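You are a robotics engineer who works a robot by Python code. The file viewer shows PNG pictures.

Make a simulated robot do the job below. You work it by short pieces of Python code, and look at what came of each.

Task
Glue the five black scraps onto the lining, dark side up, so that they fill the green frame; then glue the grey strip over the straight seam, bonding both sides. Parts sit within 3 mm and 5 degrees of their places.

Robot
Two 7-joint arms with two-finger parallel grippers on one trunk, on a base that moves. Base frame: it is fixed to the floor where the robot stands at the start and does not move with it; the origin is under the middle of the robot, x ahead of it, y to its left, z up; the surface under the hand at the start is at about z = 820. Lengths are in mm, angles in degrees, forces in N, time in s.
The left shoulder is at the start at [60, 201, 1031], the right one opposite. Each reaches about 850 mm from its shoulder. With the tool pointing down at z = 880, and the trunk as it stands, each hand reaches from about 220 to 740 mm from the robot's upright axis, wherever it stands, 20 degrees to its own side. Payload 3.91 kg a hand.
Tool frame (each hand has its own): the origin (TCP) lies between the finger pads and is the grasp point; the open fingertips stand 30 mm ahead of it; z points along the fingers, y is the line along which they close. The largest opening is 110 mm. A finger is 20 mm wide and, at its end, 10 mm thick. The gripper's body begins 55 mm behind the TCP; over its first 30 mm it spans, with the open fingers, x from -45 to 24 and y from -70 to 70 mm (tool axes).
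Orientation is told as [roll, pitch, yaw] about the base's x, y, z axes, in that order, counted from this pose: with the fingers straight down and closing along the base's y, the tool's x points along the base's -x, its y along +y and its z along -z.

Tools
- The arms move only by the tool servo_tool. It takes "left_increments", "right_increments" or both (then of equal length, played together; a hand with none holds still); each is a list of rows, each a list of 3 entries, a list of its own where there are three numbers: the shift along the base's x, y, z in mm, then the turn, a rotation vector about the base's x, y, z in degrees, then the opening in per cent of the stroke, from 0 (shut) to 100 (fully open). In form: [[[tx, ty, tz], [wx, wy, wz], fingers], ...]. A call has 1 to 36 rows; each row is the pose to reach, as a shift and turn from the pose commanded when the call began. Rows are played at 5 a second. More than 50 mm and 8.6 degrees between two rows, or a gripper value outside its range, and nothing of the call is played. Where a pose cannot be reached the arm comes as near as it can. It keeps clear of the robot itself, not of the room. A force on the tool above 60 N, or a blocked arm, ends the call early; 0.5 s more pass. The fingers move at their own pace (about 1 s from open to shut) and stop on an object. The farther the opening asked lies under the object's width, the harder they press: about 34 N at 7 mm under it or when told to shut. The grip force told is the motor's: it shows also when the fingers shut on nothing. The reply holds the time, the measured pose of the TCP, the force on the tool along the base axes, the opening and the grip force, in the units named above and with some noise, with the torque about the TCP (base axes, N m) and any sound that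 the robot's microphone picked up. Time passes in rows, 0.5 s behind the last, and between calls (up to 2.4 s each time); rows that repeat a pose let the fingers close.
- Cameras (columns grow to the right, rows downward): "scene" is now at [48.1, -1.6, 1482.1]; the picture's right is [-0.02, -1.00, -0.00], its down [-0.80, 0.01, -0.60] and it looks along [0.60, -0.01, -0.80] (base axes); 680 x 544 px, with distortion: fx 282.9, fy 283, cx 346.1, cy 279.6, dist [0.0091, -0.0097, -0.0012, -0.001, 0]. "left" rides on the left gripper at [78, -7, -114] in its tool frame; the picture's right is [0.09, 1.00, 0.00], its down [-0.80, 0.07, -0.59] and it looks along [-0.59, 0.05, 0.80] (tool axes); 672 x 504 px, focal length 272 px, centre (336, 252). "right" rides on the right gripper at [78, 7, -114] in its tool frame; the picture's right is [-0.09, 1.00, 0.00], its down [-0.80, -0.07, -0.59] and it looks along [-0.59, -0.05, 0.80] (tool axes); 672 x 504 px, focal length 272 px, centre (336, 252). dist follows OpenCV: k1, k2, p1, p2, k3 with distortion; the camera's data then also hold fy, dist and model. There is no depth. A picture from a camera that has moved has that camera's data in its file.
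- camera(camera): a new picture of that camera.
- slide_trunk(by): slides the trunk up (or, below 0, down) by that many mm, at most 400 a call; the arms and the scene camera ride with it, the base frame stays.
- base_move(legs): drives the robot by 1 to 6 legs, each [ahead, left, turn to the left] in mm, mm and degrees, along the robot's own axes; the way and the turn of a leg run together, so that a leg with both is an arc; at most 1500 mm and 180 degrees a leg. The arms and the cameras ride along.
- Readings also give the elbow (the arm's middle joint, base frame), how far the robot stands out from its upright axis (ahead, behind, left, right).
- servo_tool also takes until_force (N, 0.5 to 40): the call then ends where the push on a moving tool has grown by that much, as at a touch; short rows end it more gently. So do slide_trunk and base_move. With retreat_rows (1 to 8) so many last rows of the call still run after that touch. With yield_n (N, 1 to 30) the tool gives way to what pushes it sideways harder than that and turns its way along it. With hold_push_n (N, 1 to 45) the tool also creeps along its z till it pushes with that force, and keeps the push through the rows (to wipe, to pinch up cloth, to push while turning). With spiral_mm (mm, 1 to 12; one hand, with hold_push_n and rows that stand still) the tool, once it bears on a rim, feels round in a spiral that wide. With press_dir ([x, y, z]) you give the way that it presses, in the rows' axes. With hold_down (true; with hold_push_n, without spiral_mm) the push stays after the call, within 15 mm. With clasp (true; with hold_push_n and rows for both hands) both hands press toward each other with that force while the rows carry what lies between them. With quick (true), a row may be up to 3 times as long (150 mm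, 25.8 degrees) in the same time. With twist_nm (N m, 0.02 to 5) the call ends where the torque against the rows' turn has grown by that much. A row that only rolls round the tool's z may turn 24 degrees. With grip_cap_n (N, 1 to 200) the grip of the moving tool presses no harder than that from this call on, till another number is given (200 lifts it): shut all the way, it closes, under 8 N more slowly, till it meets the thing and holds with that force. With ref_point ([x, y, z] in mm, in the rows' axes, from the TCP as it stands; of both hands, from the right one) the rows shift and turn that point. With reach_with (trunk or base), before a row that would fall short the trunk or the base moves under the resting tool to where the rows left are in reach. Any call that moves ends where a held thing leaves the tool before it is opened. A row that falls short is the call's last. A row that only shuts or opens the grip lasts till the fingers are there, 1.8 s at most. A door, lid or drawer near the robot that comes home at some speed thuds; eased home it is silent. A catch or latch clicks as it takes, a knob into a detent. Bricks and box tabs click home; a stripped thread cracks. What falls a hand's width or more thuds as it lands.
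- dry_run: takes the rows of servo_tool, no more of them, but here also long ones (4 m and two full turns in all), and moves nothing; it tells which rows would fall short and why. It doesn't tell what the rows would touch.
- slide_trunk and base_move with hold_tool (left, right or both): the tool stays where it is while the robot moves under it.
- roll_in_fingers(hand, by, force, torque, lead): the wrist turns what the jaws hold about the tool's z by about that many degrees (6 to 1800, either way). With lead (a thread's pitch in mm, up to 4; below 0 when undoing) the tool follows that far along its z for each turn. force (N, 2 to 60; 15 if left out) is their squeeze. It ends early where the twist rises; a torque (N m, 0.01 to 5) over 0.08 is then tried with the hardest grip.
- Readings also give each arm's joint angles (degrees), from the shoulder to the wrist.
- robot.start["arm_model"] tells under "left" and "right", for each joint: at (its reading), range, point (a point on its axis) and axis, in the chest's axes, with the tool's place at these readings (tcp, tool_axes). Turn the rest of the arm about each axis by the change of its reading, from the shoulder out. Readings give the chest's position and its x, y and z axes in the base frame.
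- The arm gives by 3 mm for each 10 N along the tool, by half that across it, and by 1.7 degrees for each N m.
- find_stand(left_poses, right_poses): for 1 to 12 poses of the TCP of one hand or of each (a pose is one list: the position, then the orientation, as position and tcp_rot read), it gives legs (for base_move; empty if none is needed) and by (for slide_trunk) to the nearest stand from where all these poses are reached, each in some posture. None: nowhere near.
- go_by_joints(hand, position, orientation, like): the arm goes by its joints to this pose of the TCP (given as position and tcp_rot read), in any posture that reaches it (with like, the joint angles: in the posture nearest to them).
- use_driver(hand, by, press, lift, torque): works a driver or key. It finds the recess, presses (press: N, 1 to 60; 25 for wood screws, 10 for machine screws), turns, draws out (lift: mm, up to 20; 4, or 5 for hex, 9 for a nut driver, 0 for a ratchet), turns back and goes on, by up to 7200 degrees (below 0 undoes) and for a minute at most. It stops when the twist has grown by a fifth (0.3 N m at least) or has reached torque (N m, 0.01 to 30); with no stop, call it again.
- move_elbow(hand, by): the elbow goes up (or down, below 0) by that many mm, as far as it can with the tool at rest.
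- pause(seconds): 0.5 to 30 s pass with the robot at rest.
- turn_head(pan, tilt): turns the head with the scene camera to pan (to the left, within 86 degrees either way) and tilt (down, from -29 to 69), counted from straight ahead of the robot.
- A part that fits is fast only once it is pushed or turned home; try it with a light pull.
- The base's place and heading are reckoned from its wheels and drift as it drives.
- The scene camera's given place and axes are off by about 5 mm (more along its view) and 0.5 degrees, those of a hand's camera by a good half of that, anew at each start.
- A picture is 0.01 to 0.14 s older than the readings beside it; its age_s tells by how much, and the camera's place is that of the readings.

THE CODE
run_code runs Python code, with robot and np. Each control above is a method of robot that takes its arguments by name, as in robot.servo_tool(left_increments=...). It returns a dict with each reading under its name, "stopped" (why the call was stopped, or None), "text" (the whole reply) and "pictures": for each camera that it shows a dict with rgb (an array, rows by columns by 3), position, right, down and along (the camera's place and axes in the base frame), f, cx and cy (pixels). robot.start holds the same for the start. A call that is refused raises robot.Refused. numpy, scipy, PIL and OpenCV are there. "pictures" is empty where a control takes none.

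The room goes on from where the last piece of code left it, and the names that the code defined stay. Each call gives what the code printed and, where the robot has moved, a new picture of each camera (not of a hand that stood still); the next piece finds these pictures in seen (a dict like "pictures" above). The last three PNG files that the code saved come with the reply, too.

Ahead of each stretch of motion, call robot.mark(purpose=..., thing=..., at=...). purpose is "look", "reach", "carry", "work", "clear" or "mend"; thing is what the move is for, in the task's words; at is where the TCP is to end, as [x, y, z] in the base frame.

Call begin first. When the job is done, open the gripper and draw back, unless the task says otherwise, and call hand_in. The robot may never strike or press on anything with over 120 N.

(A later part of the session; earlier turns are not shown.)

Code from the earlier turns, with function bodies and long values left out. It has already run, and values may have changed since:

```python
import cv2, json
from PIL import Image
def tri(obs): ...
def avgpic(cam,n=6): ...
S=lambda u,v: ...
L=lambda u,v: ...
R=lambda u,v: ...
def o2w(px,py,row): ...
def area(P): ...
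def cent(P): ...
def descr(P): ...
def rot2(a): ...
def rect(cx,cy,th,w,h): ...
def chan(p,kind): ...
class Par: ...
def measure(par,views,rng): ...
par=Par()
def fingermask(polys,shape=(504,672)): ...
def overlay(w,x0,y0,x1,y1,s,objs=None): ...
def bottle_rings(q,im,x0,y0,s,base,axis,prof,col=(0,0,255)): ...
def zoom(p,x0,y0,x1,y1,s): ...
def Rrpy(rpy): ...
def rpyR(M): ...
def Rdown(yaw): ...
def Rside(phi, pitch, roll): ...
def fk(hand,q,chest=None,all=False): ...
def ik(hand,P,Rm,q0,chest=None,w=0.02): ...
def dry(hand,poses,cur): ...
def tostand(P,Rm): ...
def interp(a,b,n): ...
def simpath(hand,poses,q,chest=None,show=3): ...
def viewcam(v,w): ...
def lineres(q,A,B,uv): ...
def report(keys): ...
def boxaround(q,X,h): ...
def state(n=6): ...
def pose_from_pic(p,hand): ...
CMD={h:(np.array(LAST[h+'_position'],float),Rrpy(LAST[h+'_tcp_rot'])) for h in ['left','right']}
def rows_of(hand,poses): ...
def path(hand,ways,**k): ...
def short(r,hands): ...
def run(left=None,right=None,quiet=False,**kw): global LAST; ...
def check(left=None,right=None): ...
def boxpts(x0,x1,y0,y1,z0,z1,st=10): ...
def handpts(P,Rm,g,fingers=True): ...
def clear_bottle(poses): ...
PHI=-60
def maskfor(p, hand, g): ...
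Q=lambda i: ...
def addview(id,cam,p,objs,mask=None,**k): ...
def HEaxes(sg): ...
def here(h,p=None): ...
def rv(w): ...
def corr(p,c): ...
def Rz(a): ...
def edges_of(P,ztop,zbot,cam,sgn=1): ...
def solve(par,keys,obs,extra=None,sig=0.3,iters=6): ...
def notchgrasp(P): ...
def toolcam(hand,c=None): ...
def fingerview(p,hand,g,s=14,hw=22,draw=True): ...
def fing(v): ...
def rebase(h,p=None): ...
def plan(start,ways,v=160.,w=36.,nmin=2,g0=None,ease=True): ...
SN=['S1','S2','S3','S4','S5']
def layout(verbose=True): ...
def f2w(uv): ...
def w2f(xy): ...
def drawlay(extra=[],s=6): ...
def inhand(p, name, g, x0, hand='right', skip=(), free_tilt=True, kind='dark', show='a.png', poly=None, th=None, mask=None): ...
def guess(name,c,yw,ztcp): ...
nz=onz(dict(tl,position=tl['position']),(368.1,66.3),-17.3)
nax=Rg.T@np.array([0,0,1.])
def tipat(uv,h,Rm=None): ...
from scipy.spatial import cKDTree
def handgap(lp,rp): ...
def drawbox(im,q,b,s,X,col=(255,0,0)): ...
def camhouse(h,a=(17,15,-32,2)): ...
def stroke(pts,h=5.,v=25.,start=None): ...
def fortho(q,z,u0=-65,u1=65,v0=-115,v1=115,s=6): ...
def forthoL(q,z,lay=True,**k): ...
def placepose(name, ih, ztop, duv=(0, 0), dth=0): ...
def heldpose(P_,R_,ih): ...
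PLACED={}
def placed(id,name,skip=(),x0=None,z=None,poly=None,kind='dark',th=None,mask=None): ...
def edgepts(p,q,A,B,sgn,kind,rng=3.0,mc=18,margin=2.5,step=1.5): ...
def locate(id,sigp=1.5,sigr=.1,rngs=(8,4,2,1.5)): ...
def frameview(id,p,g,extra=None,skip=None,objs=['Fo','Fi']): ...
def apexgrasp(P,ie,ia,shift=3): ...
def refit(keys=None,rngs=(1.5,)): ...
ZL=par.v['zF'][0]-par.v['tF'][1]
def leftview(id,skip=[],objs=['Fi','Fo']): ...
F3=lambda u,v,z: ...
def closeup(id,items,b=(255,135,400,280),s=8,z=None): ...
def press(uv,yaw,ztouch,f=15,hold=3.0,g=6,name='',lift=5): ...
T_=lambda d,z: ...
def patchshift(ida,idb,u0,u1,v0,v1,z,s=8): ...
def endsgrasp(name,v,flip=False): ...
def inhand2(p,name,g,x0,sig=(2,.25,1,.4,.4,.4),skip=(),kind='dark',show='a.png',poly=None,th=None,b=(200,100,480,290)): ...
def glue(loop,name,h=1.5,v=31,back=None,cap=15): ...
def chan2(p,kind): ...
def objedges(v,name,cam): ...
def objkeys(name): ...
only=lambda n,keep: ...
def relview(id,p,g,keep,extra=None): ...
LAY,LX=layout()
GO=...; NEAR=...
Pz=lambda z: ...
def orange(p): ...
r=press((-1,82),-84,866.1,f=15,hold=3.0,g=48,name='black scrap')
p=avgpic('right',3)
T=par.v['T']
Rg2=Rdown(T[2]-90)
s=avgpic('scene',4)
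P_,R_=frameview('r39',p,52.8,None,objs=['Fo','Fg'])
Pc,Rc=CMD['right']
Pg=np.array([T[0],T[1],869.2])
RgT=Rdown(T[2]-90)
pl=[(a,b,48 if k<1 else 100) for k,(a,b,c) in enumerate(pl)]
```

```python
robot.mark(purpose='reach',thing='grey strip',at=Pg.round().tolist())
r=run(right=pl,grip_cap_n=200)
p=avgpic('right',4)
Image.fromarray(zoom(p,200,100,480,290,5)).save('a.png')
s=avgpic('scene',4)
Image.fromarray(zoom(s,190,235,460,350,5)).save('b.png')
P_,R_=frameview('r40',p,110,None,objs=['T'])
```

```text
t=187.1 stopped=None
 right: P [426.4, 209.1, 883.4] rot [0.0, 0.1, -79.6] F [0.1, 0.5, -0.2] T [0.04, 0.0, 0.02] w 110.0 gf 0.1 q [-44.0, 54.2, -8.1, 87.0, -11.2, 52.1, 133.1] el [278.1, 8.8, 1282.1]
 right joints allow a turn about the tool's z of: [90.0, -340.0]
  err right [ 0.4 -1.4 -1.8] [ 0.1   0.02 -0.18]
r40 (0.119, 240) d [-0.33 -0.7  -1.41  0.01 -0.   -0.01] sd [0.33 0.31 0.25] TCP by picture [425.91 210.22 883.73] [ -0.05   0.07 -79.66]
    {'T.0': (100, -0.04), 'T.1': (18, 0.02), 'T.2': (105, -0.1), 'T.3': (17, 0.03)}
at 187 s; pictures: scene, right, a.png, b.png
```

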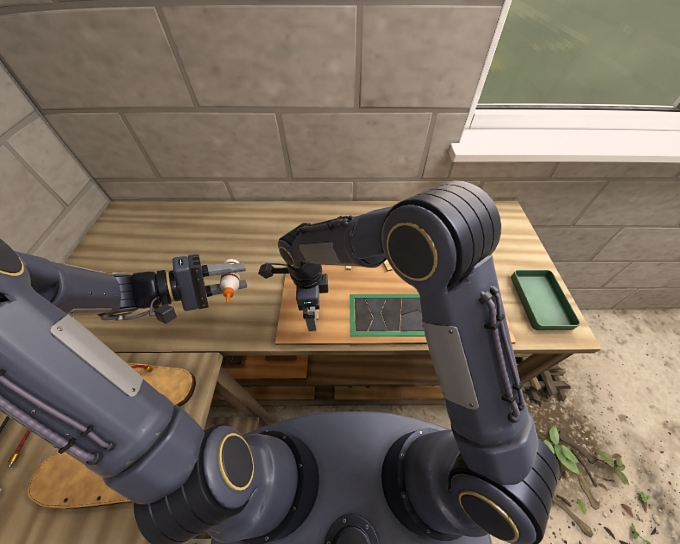

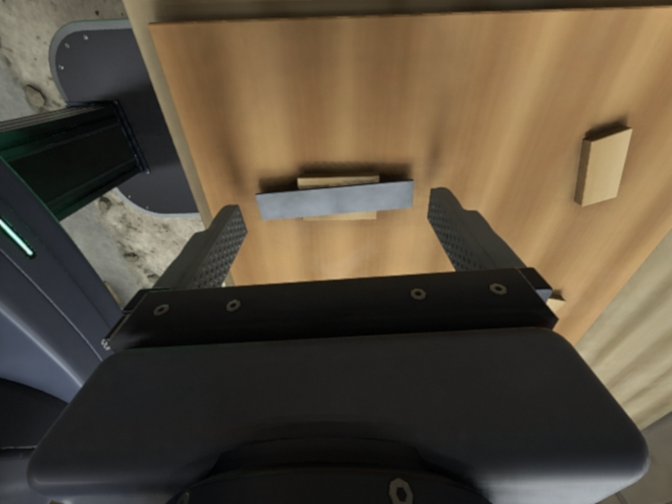

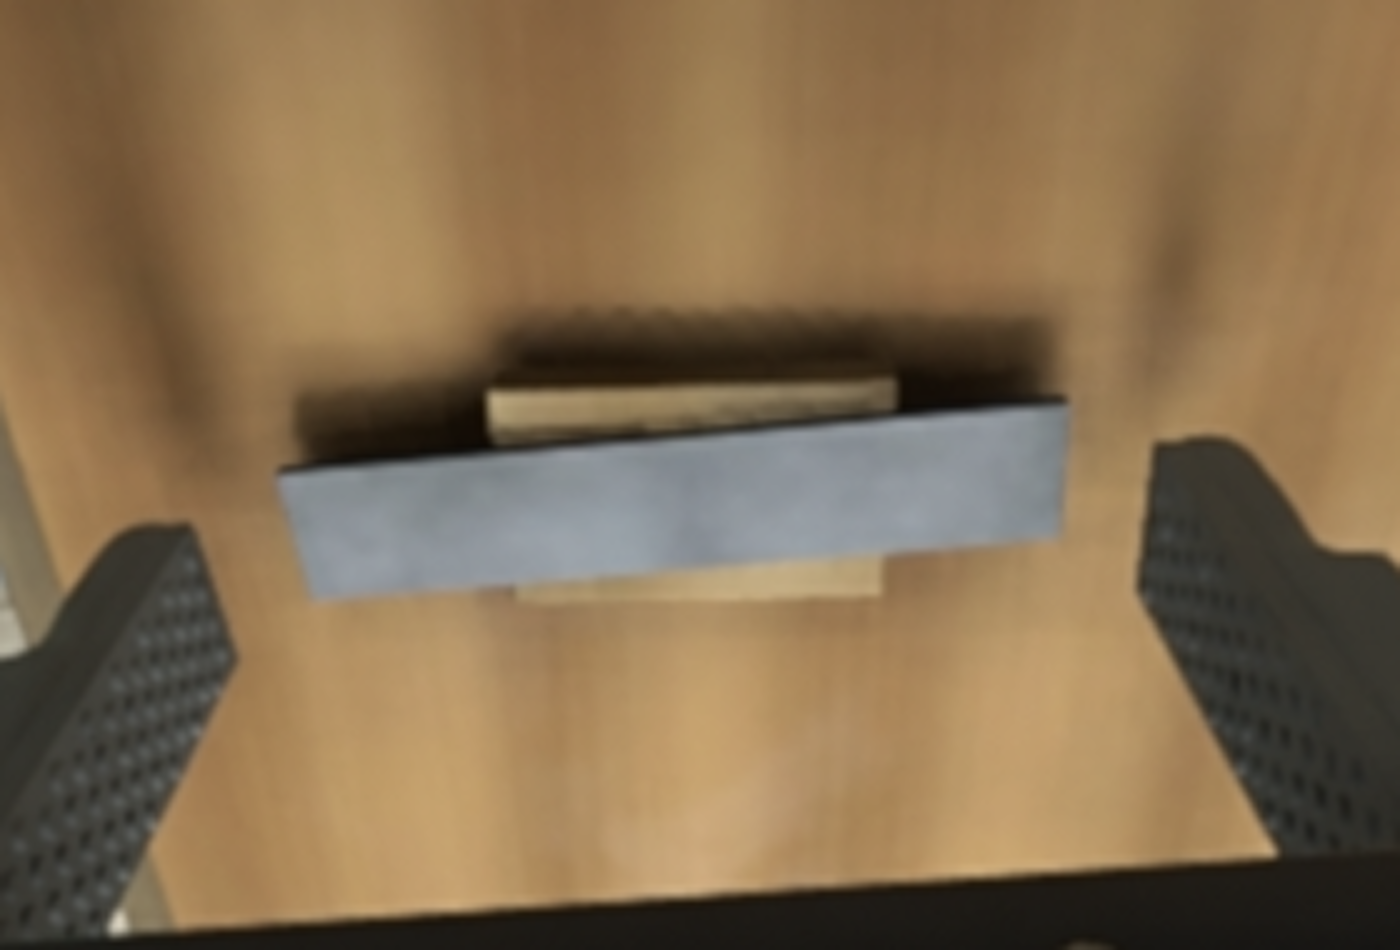

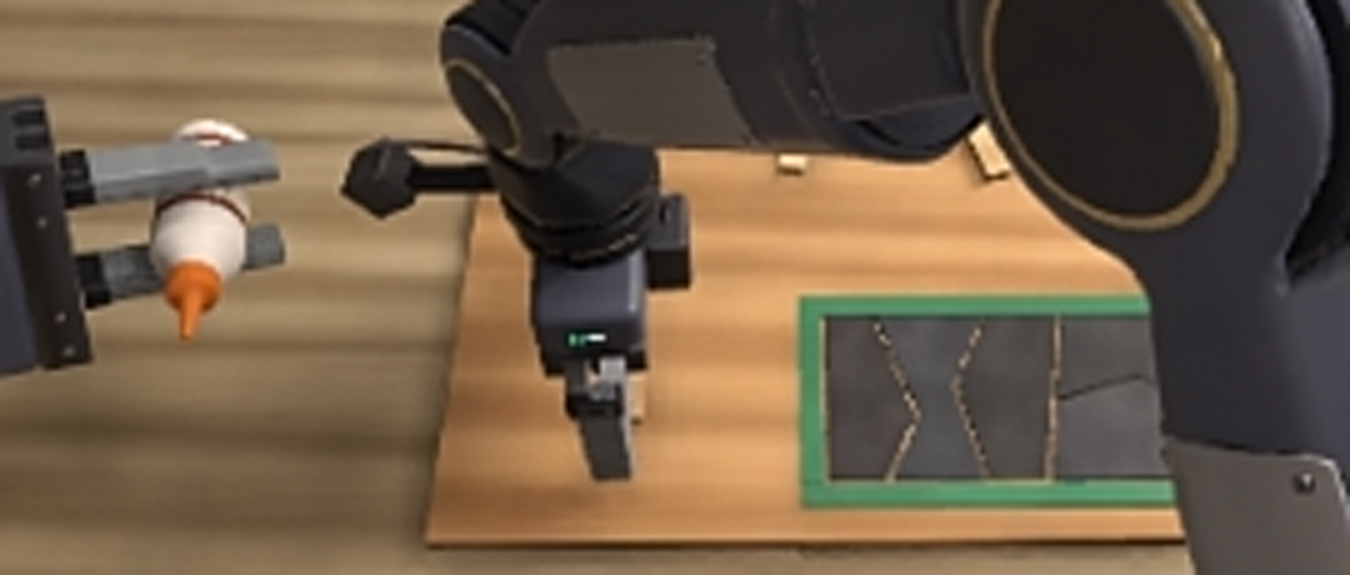

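```python
CMD['right']=(P_,R_)
Pg=np.array([T[0],T[1],869.2])
rows=[(Pg+[0,0,8],RgT,100),(Pg+[0,0,2],RgT,100),(Pg,RgT,100),(Pg,RgT,0)]
robot.mark(purpose='reach',thing='grey strip',at=Pg.round().tolist())
r=run(right=rows,grip_cap_n=10)
p=avgpic('right',4)
polyT=rect(0,0,0,T[3],T[4]); print(polyT)
IHT,hm=inhand2(p,'T',r['right_grip_width'],[0,0,90,840.7-869.2],sig=(2,.5,1,.8,.4,.4),kind='grey',poly=polyT,th=2.13)
```

```text
t=189.2 stopped=None
 right: P [425.6, 211.1, 870.1] rot [-0.1, -0.2, -79.1] F [-0.8, 0.0, 2.4] T [0.06, -0.03, 0.01] w 97.7 gf 8.0 q [-43.8, 56.0, -8.4, 86.9, -11.4, 50.6, 132.8] el [281.8, 16.7, 1274.2]
 right joints allow a turn about the tool's z of: [90.0, -340.0]
  err right [-0.4  0.6  0.9] [-0.22  0.06  0.32]
[[-49.13  -9.13]
 [ 49.13  -9.13]
 [ 49.13   9.13]
 [-49.13   9.13]]
in hand T [  0.39  -0.    89.96 -29.76  -0.02   0.2 ] prior [  0.    0.   90.  -28.5] {0: (103, -0.1), 2: (108, -0.1)}
at 189 s; pictures: scene, right, a.png
```

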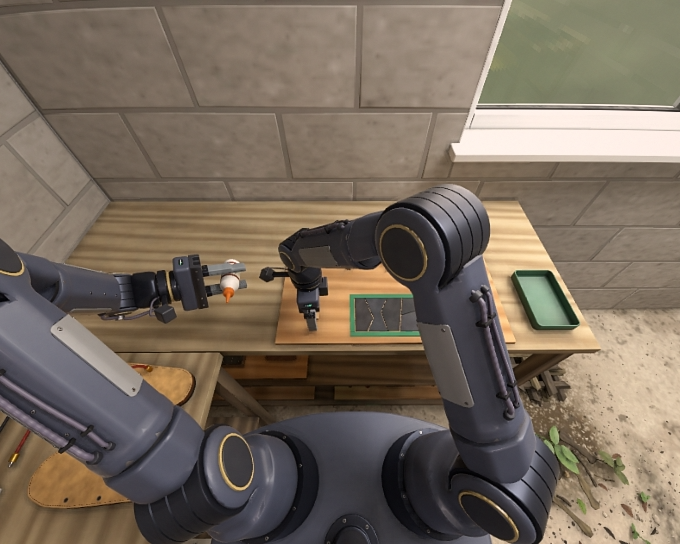

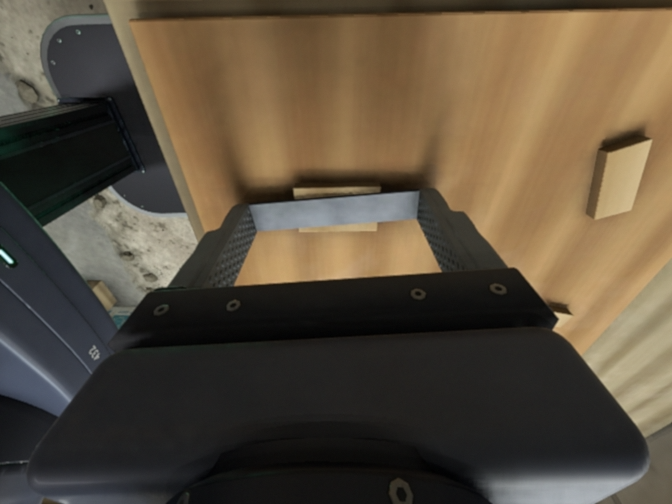

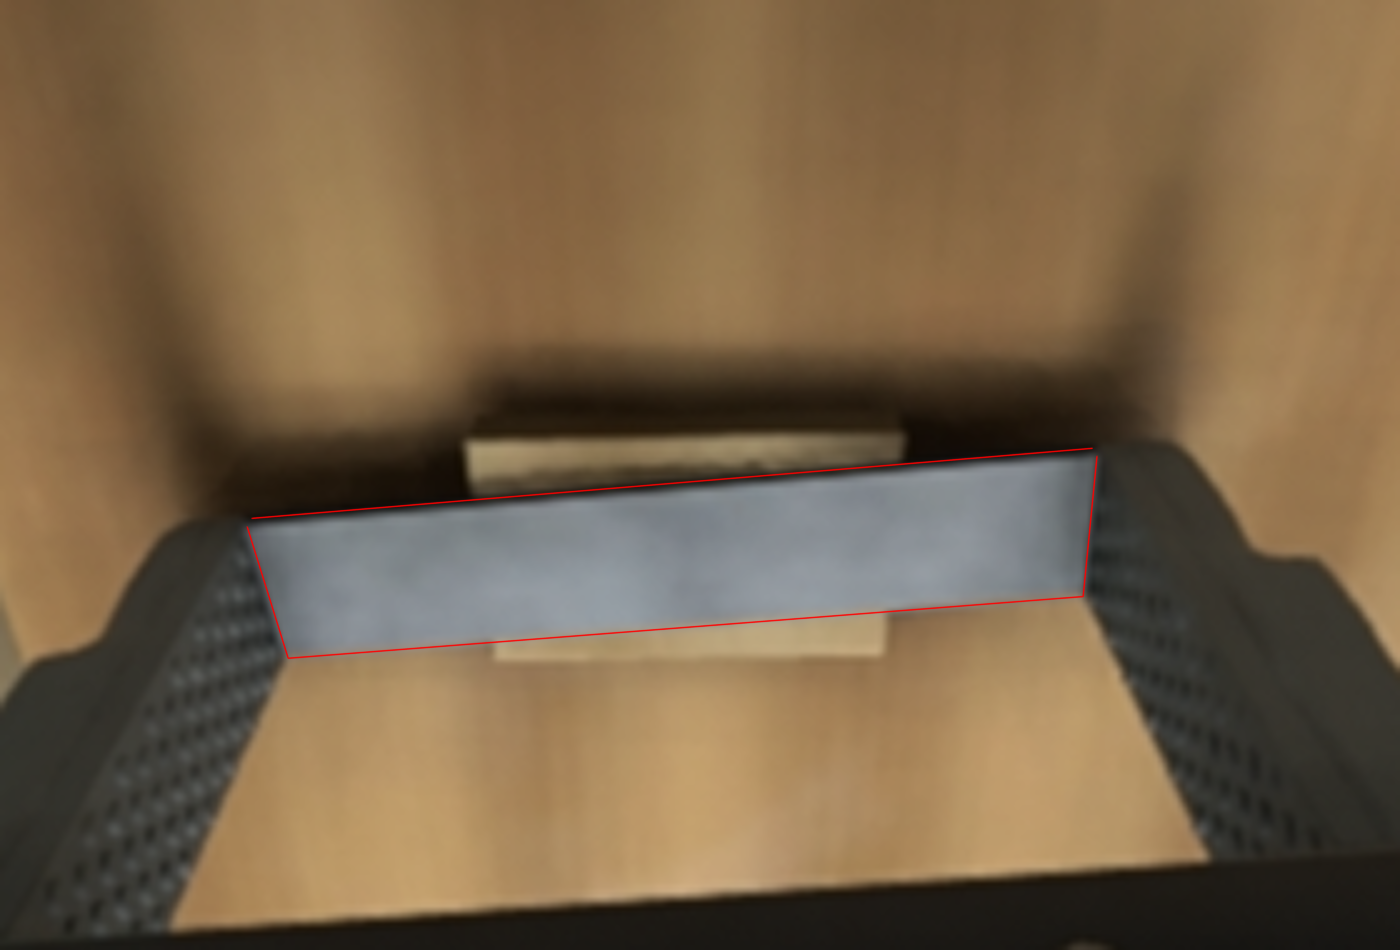

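```python
ACT={n:(par.v[n]-cent(par.v[n]))@rot2(PLACED[n][2]).T+PLACED[n][:2] for n in SN}
for n in ('S5','S1','S4'): print(n,ACT[n].round(1).tolist(),'\n  nominal',LAY[n].round(1).tolist())
s=avgpic('scene',6); qs=corr(s,par.v['c_scene'])
im,Tt=fortho(qs,ZL+2.0)
for n in SN: cv2.polylines(im,[Tt(ACT[n])],True,(255,0,0),1,cv2.LINE_AA,4)
Image.fromarray(im).save('a.png')
Image.fromarray(fortho(qs,ZL+2.0)[0]).save('b.png')
print(nz,GO,PHI)
```

```text
S5 [[-49.6, 17.6], [-49.4, -12.8], [49.7, -30.3], [49.6, 10.8], [6.9, 29.7]] 
  nominal [[-49.6, 18.8], [-49.5, -11.6], [49.5, -29.6], [49.6, 11.5], [7.0, 30.6]]
S1 [[-50.5, -13.8], [-49.5, -101.3], [-12.5, -100.9], [9.9, -67.2], [-5.1, -22.2]] 
  nominal [[-49.7, -12.1], [-49.5, -99.7], [-12.5, -99.6], [10.2, -66.1], [-4.4, -21.0]]
S4 [[-11.3, -100.1], [49.2, -100.6], [49.7, -31.6], [-3.2, -21.9], [10.8, -67.1]] 
  nominal [[-11.0, -99.4], [49.5, -99.6], [49.7, -30.6], [-3.2, -21.2], [11.0, -66.3]]
[ 75.26  -0.72 -17.3 ] [1.8 0.8] -60
at 189 s; pictures: a.png, b.png
```

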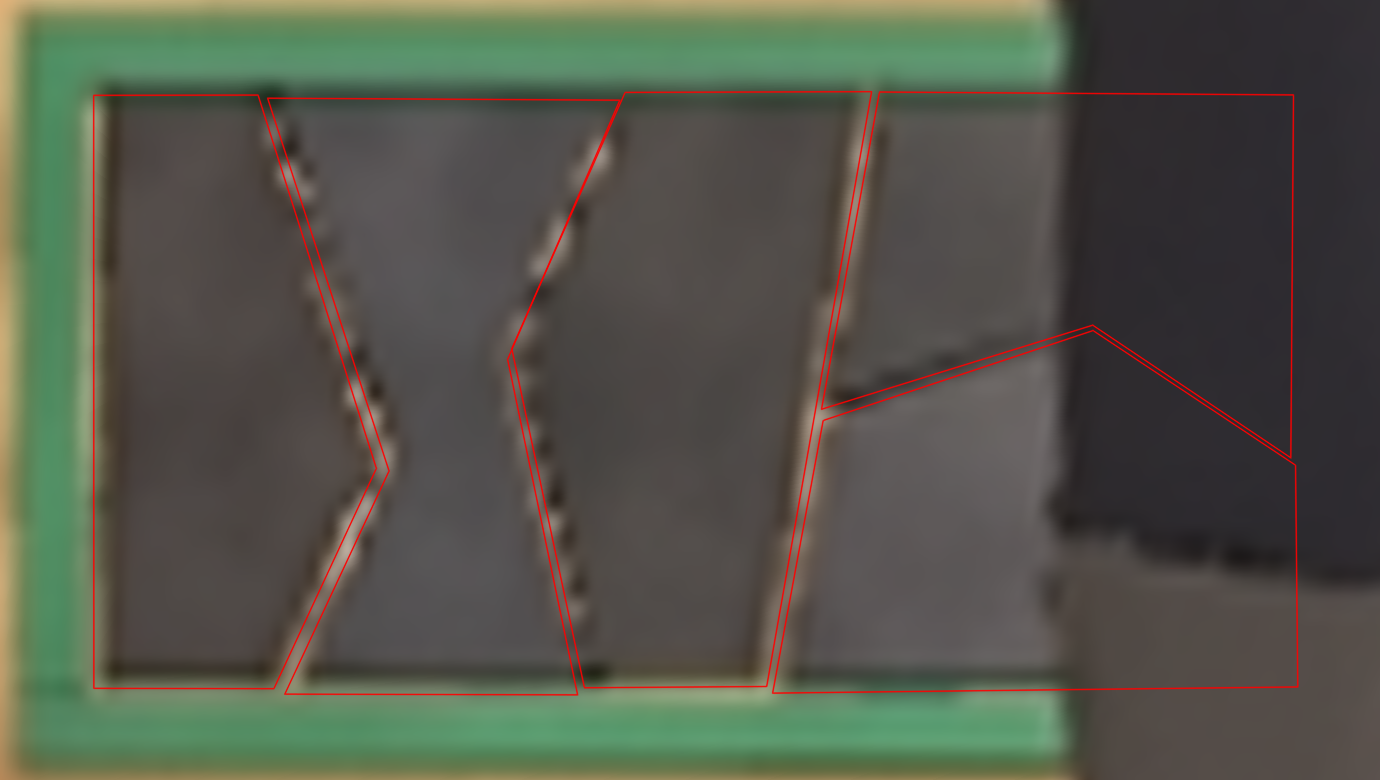

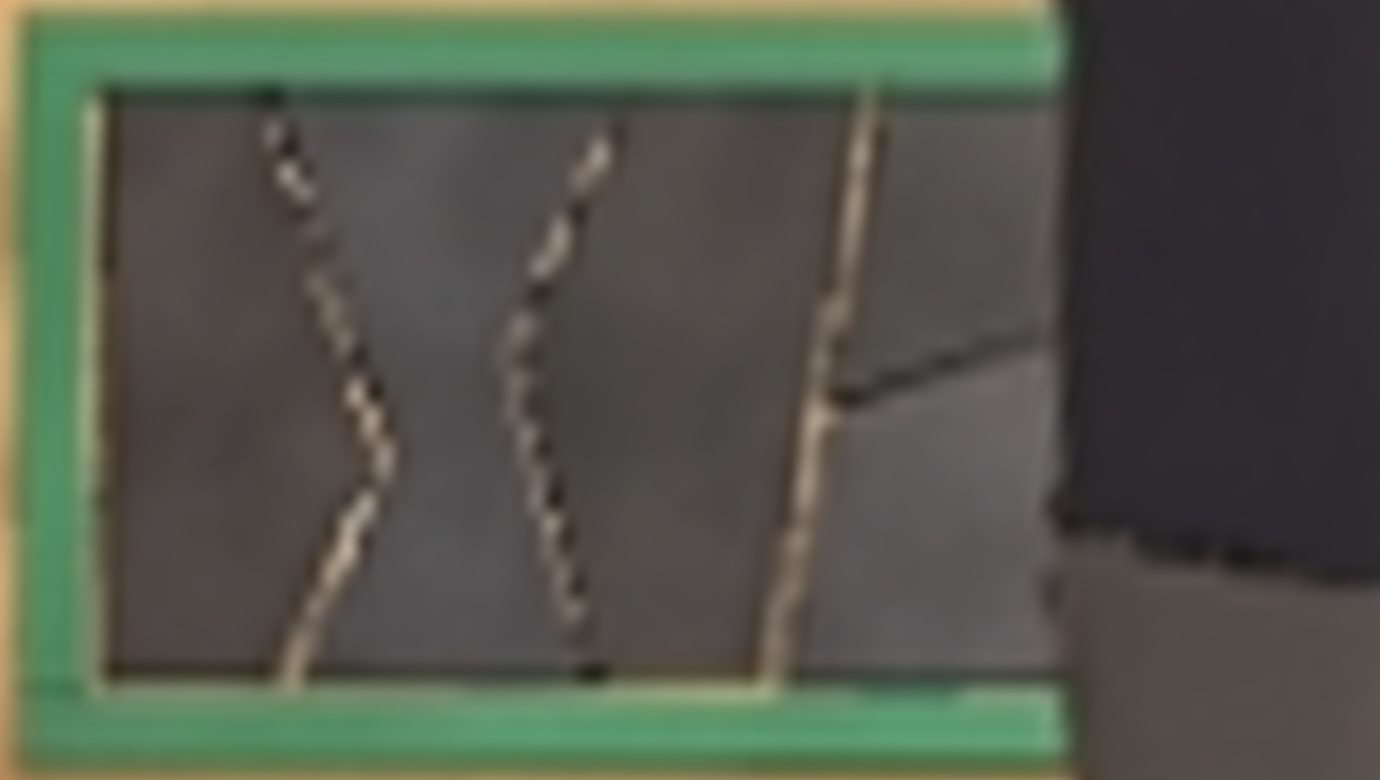

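```python
SC=np.array([0.,-22.0]); SA=-10.2; sd_=rot2(SA)
loopT=np.array([[-41,-4.2],[41,-4.2],[41,4.2],[-41,4.2]])@sd_.T+SC
print(loopT.round(1))
WT=(np.array([628.,-45.,900.]),Rdown(-93.7))
st=stroke(loopT+GO,h=3.9,v=31)
print('gap',handgap([a[:2] for a in st[::3]],[WT]), len(st))
Pc,Rc=CMD['right']
pl=path('right',[(Pc+[0,0,12],Rc,None,70),(Pc+[45,-70,34],Rdown(-83)),WT],v=200,w=40)
for a in pl: print(a[0].round(1),a[2])
check(right=pl)
robot.mark(purpose='carry',thing='grey strip',at=WT[0].round().tolist())
r=run(right=pl,grip_cap_n=10)
p=avgpic('right',4)
IHT2,hm=inhand2(p,'T',r['right_grip_width'],[0.3,0,90,-29.4],sig=(2,.5,1,.8,.4,.4),kind='grey',poly=polyT,th=2.13)
```

```text
[[-41.1 -18.9]
 [ 39.6 -33.4]
 [ 41.1 -25.1]
 [-39.6 -10.6]]
gap 15.170388731007707 28
[426.  210.5 876.8] 0.0
[431.8 200.9 889.2] 0.0
[455.1 164.  900.4] 0.0
[478.6 129.9 903.2] 0.0
[500.7 100.3 903.2] 0.0
[523.6  71.1 903. ] 0.0
[547.4  42.1 902.8] 0.0
[572.3  13.5 902.2] 0.0
[598.2 -14.6 901.4] 0.0
[618.4 -35.4 900.5] 0.0
[628. -45. 900.] 0.0
right 11 rows; max step 45.1 1.7
every row is in reach
t=192.0 stopped=None
 right: P [627.9, -45.2, 901.4] rot [0.0, 0.0, -93.6] F [-0.6, 0.1, -0.2] T [-0.01, 0.03, 0.01] w 97.6 gf 8.5 q [-11.1, 51.6, -13.0, 67.0, -11.0, 63.5, 108.3] el [357.3, -116.8, 1245.0]
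 right joints allow a turn about the tool's z of: [90.0, -300.0]
  err right [-0.1 -0.2  1.4] [0.  0.  0.1]
in hand T [  0.78   0.    89.97 -30.35   0.04   0.18] prior [  0.3   0.   90.  -29.4] {0: (101, -0.18), 2: (111, -0.07)}
at 192 s; pictures: scene, right, a.png
```

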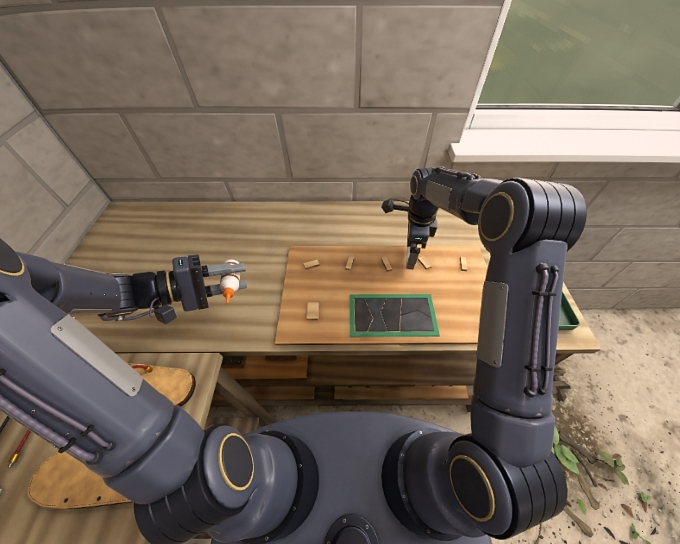

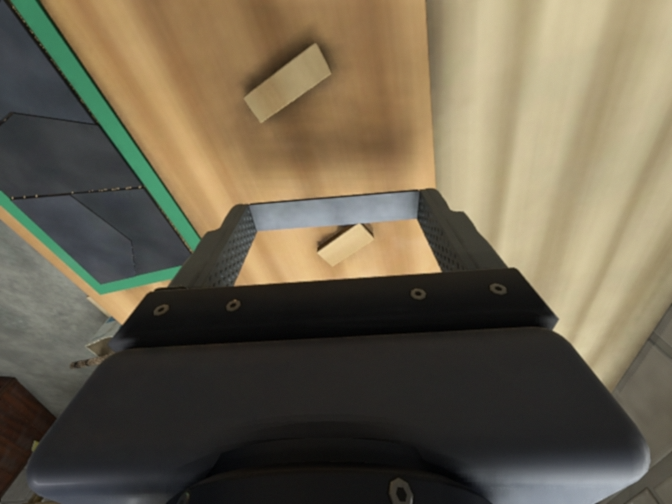

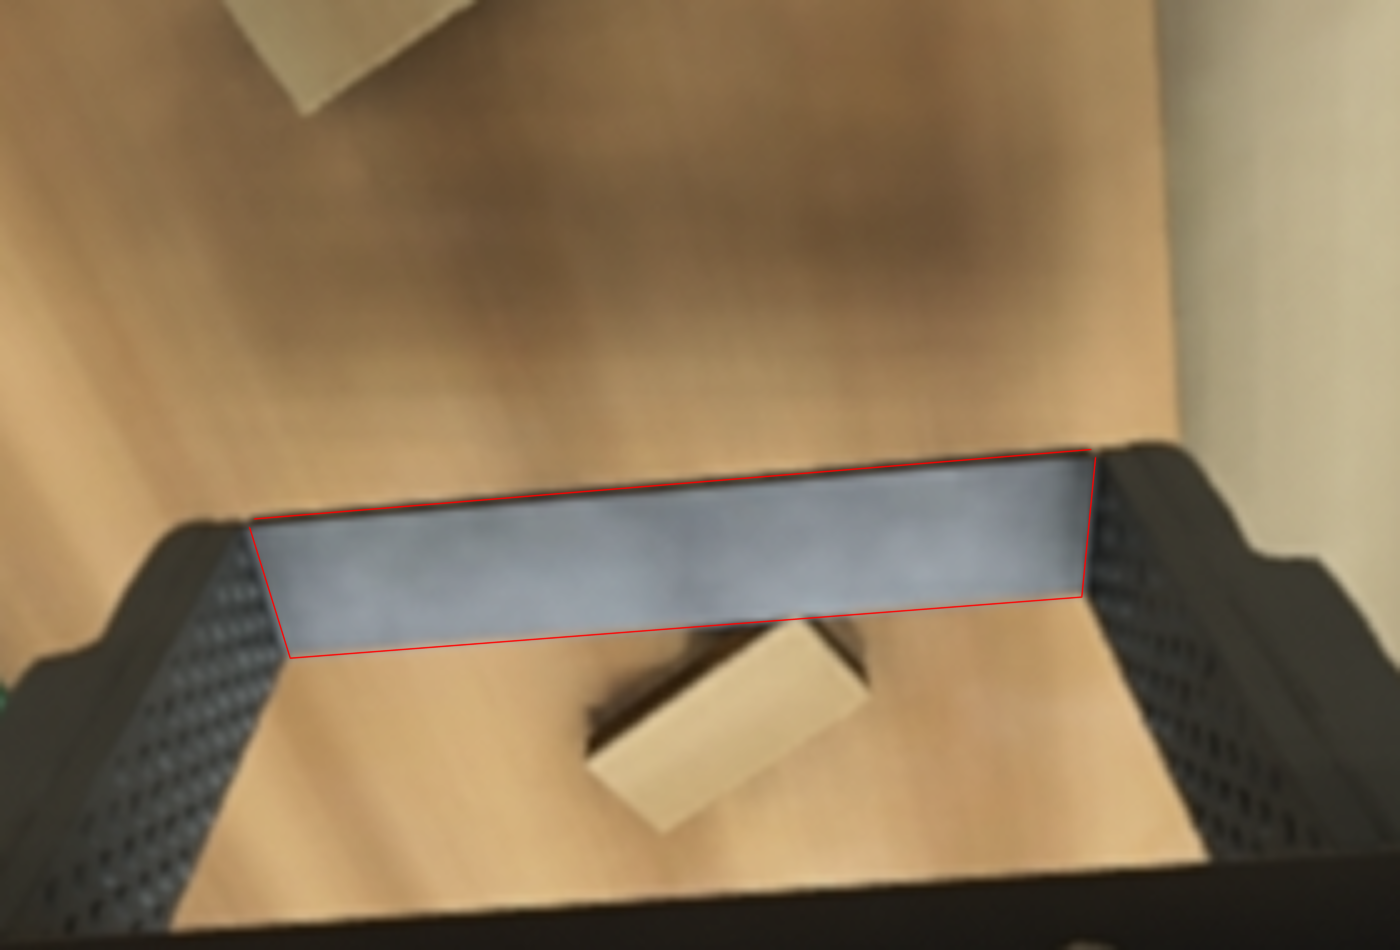

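```python
def gapinfo(a,b,g=89):
    A=np.vstack([handpts(*a[:2],34),a[0]+np.outer(np.linspace(-60,85,10),a[1]@nax)]); B=handpts(*b[:2],g)
    d,j=cKDTree(B).query(A); i=d.argmin()
    return round(d[i],1),((A[i]-a[0])@a[1]).round(),((B[j[i]]-b[0])@b[1]).round(),A[i].round(),B[j[i]].round()
for k in range(0,len(st),2): print(k,gapinfo(st[k],CMD['right']))
for d in ([30,0,0],[30,-20,0],[20,-40,0],[40,-30,0],[0,-60,0],[30,-60,0]):
    print(d,min(gapinfo(a,(CMD['right'][0]+d,CMD['right'][1]))[0] for a in st[::2]))
```

```text
0 (np.float64(68.7), array([-58.,  -0.,  13.]), array([-35., -72., -55.]), array([487., -69., 940.]), array([554., -75., 955.]))
2 (np.float64(56.8), array([-58.,  -0.,  13.]), array([-35., -72., -55.]), array([499., -69., 940.]), array([554., -75., 955.]))
4 (np.float64(45.0), array([-58.,  -0.,  13.]), array([-35., -72., -55.]), array([512., -70., 940.]), array([554., -75., 955.]))
6 (np.float64(33.7), array([-58.,   0.,  13.]), array([-35., -72., -55.]), array([524., -71., 940.]), array([554., -75., 955.]))
8 (np.float64(22.7), array([-10.,  31.,  30.]), array([-10., -61.,  20.]), array([545., -59., 882.]), array([567., -51., 880.]))
10 (np.float64(12.2), array([-10.,  31.,  25.]), array([-10., -61.,  15.]), array([555., -56., 884.]), array([567., -51., 885.]))
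12 (np.float64(2.3), array([-10.,  31.,  20.]), array([-10., -61.,  15.]), array([565., -53., 886.]), array([567., -51., 885.]))
14 (np.float64(1.7), array([ 0., 31., 30.]), array([-10., -61.,  25.]), array([566., -51., 873.]), array([567., -51., 875.]))
16 (np.float64(8.6), array([-10.,  31.,  30.]), array([-10., -61.,  20.]), array([558., -52., 882.]), array([567., -51., 880.]))
18 (np.float64(20.7), array([-10.,  31.,  30.]), array([-10., -61.,  20.]), array([546., -51., 882.]), array([567., -51., 880.]))
20 (np.float64(33.0), array([-10.,  31.,  30.]), array([-10., -61.,  20.]), array([534., -50., 882.]), array([567., -51., 880.]))
22 (np.float64(45.0), array([-58.,   0.,  13.]), array([-25., -72., -55.]), array([512., -62., 940.]), array([555., -65., 955.]))
24 (np.float64(56.7), array([-58.,  -0.,  13.]), array([-25., -72., -55.]), array([500., -61., 940.]), array([555., -65., 955.]))
26 (np.float64(68.7), array([-58.,  -0.,  13.]), array([-25., -72., -55.]), array([488., -60., 940.]), array([555., -65., 955.]))
[30, 0, 0] 26.2
[30, -20, 0] 27.3
[20, -40, 0] 20.8
[40, -30, 0] 37.9
[0, -60, 0] 15.5
[30, -60, 0] 30.9
at 192 s; pictures: none, as the robot has not moved
```

```python
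WT=(np.array([678.,-70.,900.]),Rdown(-93.7))
loop=loopT+GO; a=loop[0]; e=loop[-1]; h=3.9
mid=lambda q:(q[0]*.5-5,q[1]*.45+75)
plL=path('left',[tipat(mid(a),62,Rside(PHI,20,132)),tipat(a+[0,8],h+17),(*tipat(a,h),None,60)],v=200,w=40)
plR=path('right',[WT],v=100,w=40)
print(len(plL),len(plR),min(gapinfo(x,WT)[0] for x in plL+st))
check(left=plL,right=plR)
```

```text
15 5 45.3
left 15 rows; max step 47.0 7.9
right 15 rows; max step 15.3 0.0
every row is in reach
at 192 s; pictures: scene
```

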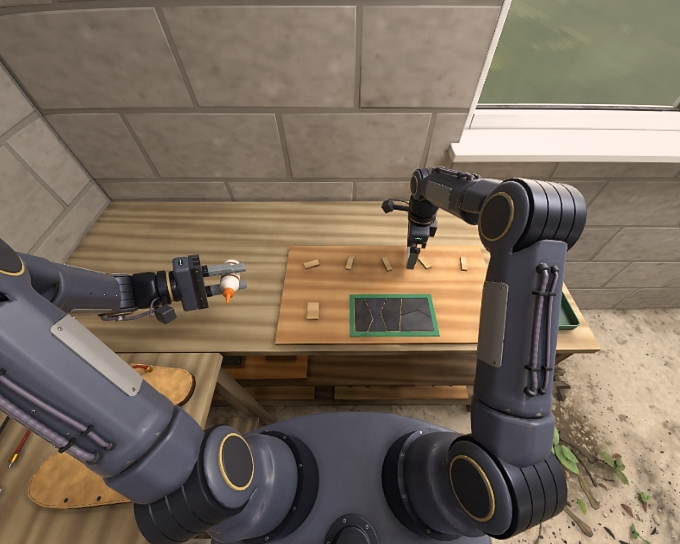

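```python
robot.mark(purpose='carry',thing='glue bottle',at=plL[-1][0].round().tolist())
r=run(left=plL,right=plR)
pL=avgpic('left',3); s=avgpic('scene',3); p=avgpic('right',3)
Image.fromarray(zoom(pL,200,60,480,290,4)).save('a.png')
Image.fromarray(zoom(s,320,250,480,350,8)).save('b.png')
tip=np.array(r['left_position'])+Rrpy(r['left_tcp_rot'])@nz
print(w2f(tip[:2]),tip[2]-ZL, loopT[0])
```

```text
t=196.1 stopped=None
 left: P [449.4, -50.4, 898.4] rot [-36.2, -61.2, -19.8] F [-0.5, -0.2, -1.4] T [0.01, 0.01, -0.02] w 37.3 gf 7.1 q [-41.8, 56.8, -13.1, 115.1, 141.7, 47.6, -153.7] el [269.8, 186.1, 1269.1]
 right: P [676.8, -70.9, 900.3] rot [0.0, 0.1, -93.5] F [-0.1, 0.1, -0.9] T [0.01, 0.0, -0.02] w 97.6 gf 8.3 q [-6.2, 58.6, -12.5, 50.8, -9.9, 71.2, 103.3] el [383.8, -122.2, 1204.8]
 left joints allow a turn about the tool's z of: [60.0, -360.0] | right joints allow a turn about the tool's z of: [80.0, -290.0]
  err left [ 1.1 -2.6  4.5] [-0.1  -0.07  0.33]
  err right [-1.2 -0.9  0.3] [ 0.1  -0.01  0.2 ]
[-38.63 -21.16] 8.256237336073013 [-41.1  -18.87]
at 196 s; pictures: scene, right, left, a.png, b.png
```

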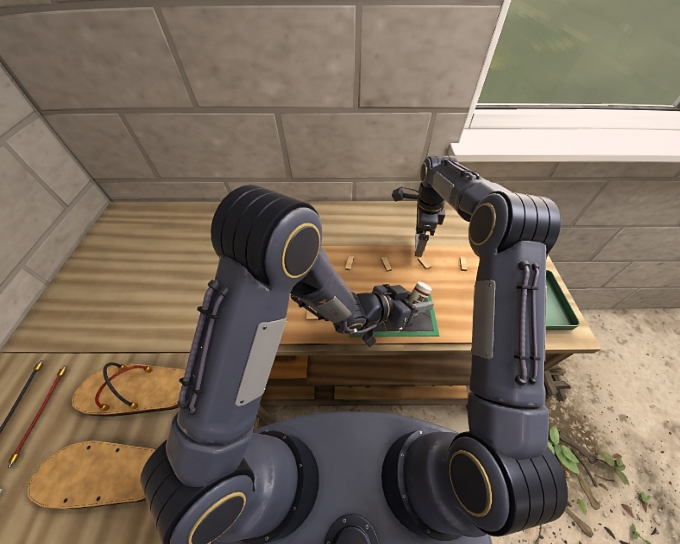

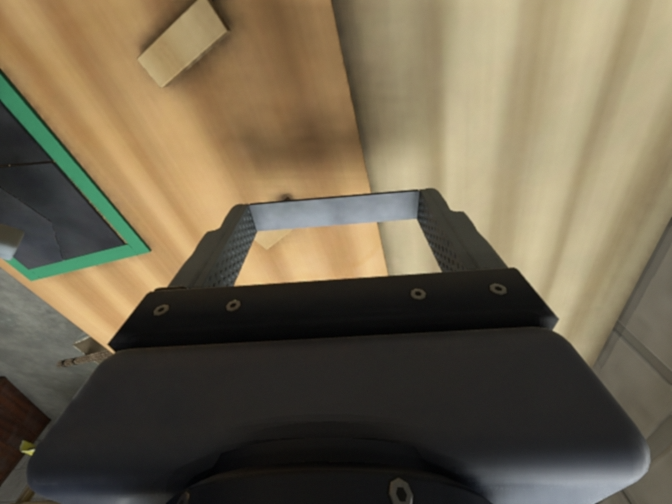

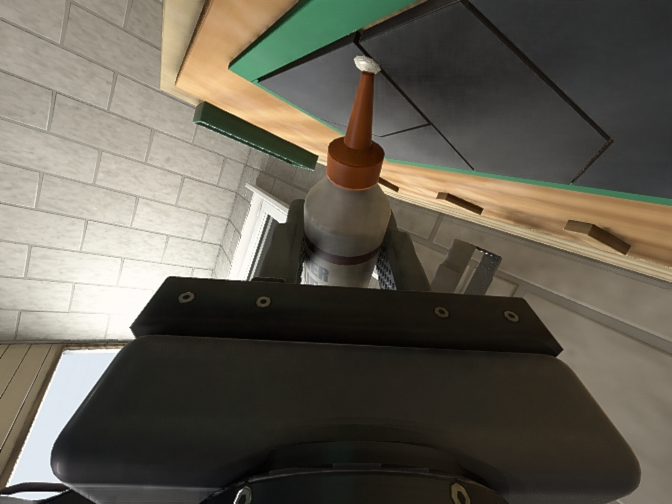

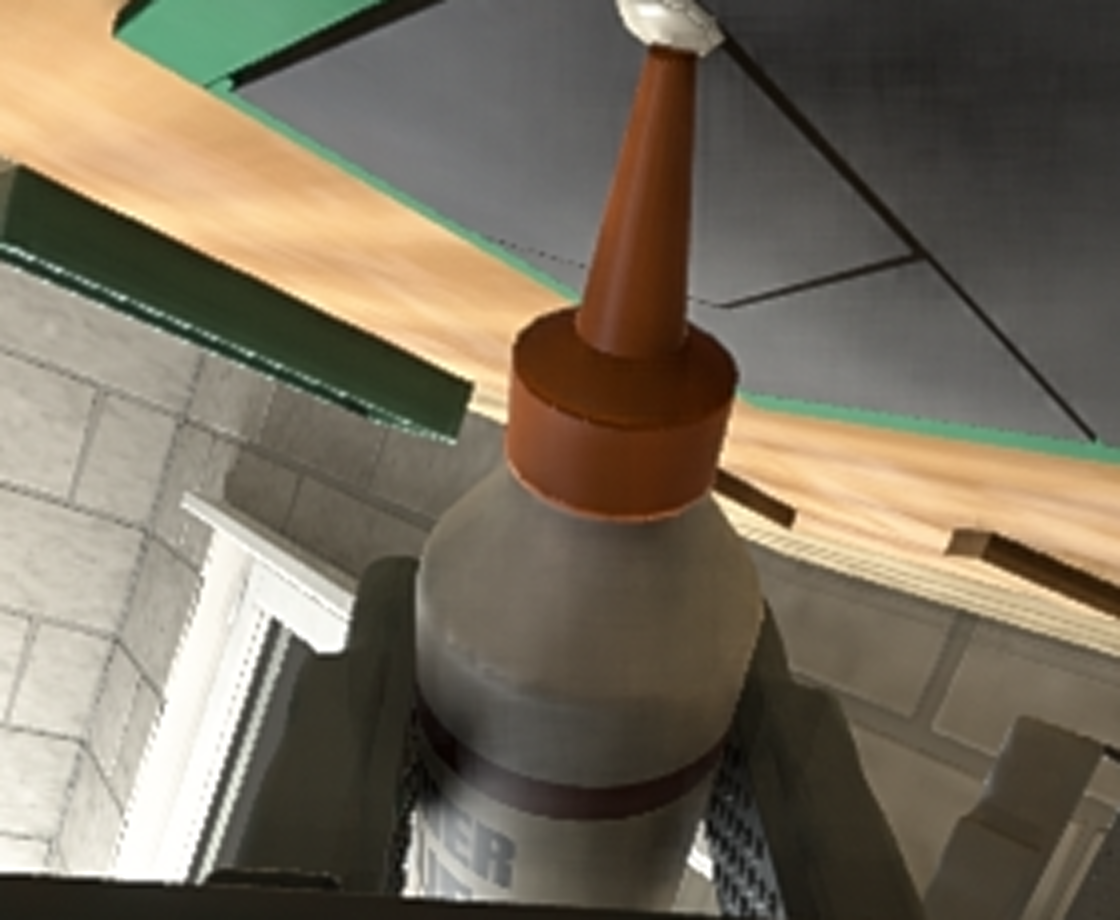

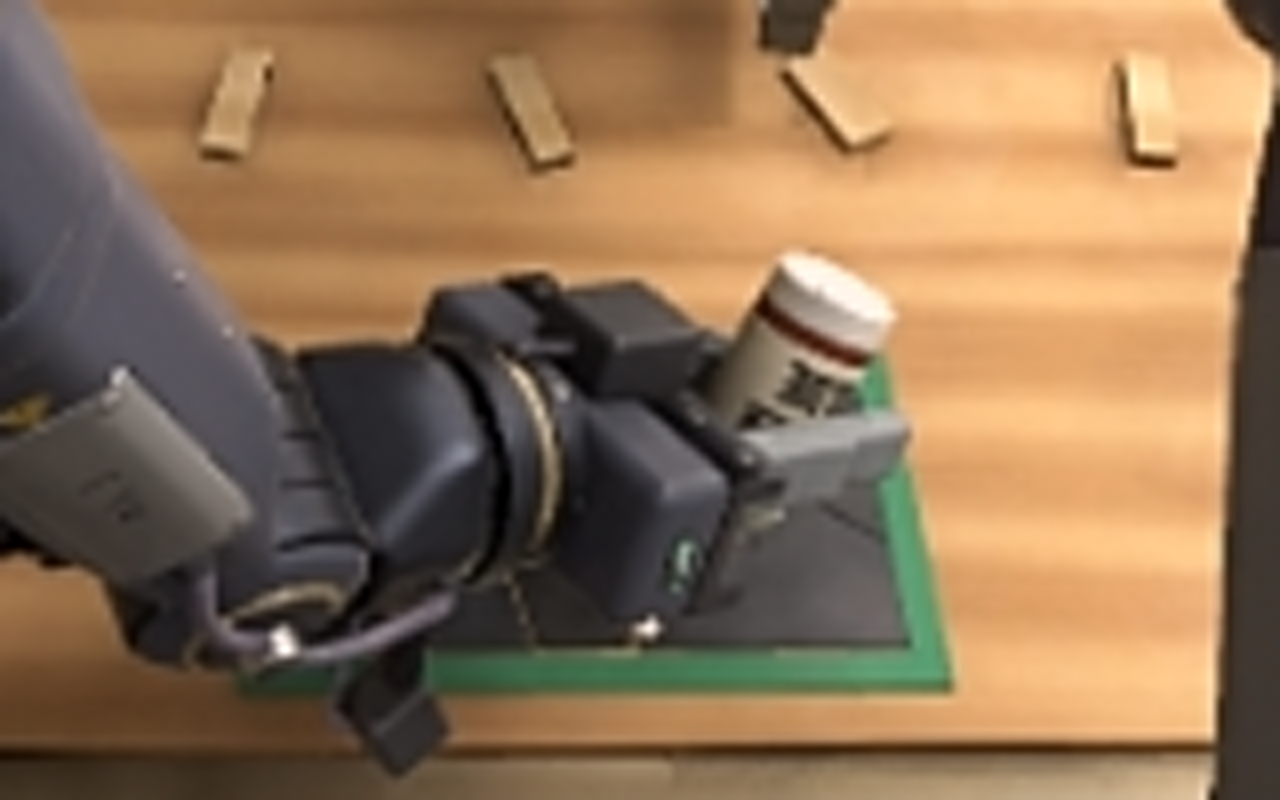

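```python
st=stroke(loop,h=h,v=31)
robot.mark(purpose='work',thing='straight seam',at=st[-1][0].round().tolist()); r=run(left=st,grip_cap_n=15)
pL=robot.camera(camera='left')['pictures']['left']; Image.fromarray(zoom(pL,200,0,560,230,4)).save('b.png')
if not r['stopped']:
    pl=path('left',[(*tipat(e+[0,1],h+18),None,80),tipat(mid(e),66,Rside(PHI,20,132)),NEAR],v=200,w=40)
    robot.mark(purpose='clear',thing='glue bottle',at=NEAR[0].round().tolist()); r=run(left=pl,grip_cap_n=6)
s=avgpic('scene',6); qs=corr(s,par.v['c_scene'])
im,Tt=fortho(qs,ZL+3.5)
cv2.polylines(im,[Tt(rect(SC[0],SC[1],SA,T[3],T[4]))],True,(255,0,0),1,cv2.LINE_AA,4)
Image.fromarray(im).save('a.png')
```

```text
t=202.0 stopped=None
 left: P [450.6, -43.5, 897.5] rot [-36.2, -61.2, -19.8] F [-0.8, 0.2, -0.3] T [0.03, 0.05, 0.01] w 37.3 gf 12.3 q [-41.6, 56.4, -14.4, 115.6, 140.1, 48.4, -152.7] el [271.4, 187.1, 1269.7]
 left joints allow a turn about the tool's z of: [60.0, -360.0]
  err left [ 1.7 -4.1  3.6] [-0.1  -0.07  0.33]
t=205.0 stopped=None
 left: P [431.4, 236.9, 973.2] rot [-72.5, -9.6, 27.2] F [-0.7, 0.6, -0.3] T [0.01, 0.01, 0.0] w 37.1 gf 7.6 q [1.5, 27.7, -17.9, 122.2, 82.5, 62.3, -72.7] el [190.0, 399.2, 1311.4]
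 left joints allow a turn about the tool's z of: [100.0, -240.0]
  err left [-0.6 -3.1  5.2] [0.24 0.08 0.19]
at 205 s; pictures: scene, left, b.png, a.png
```

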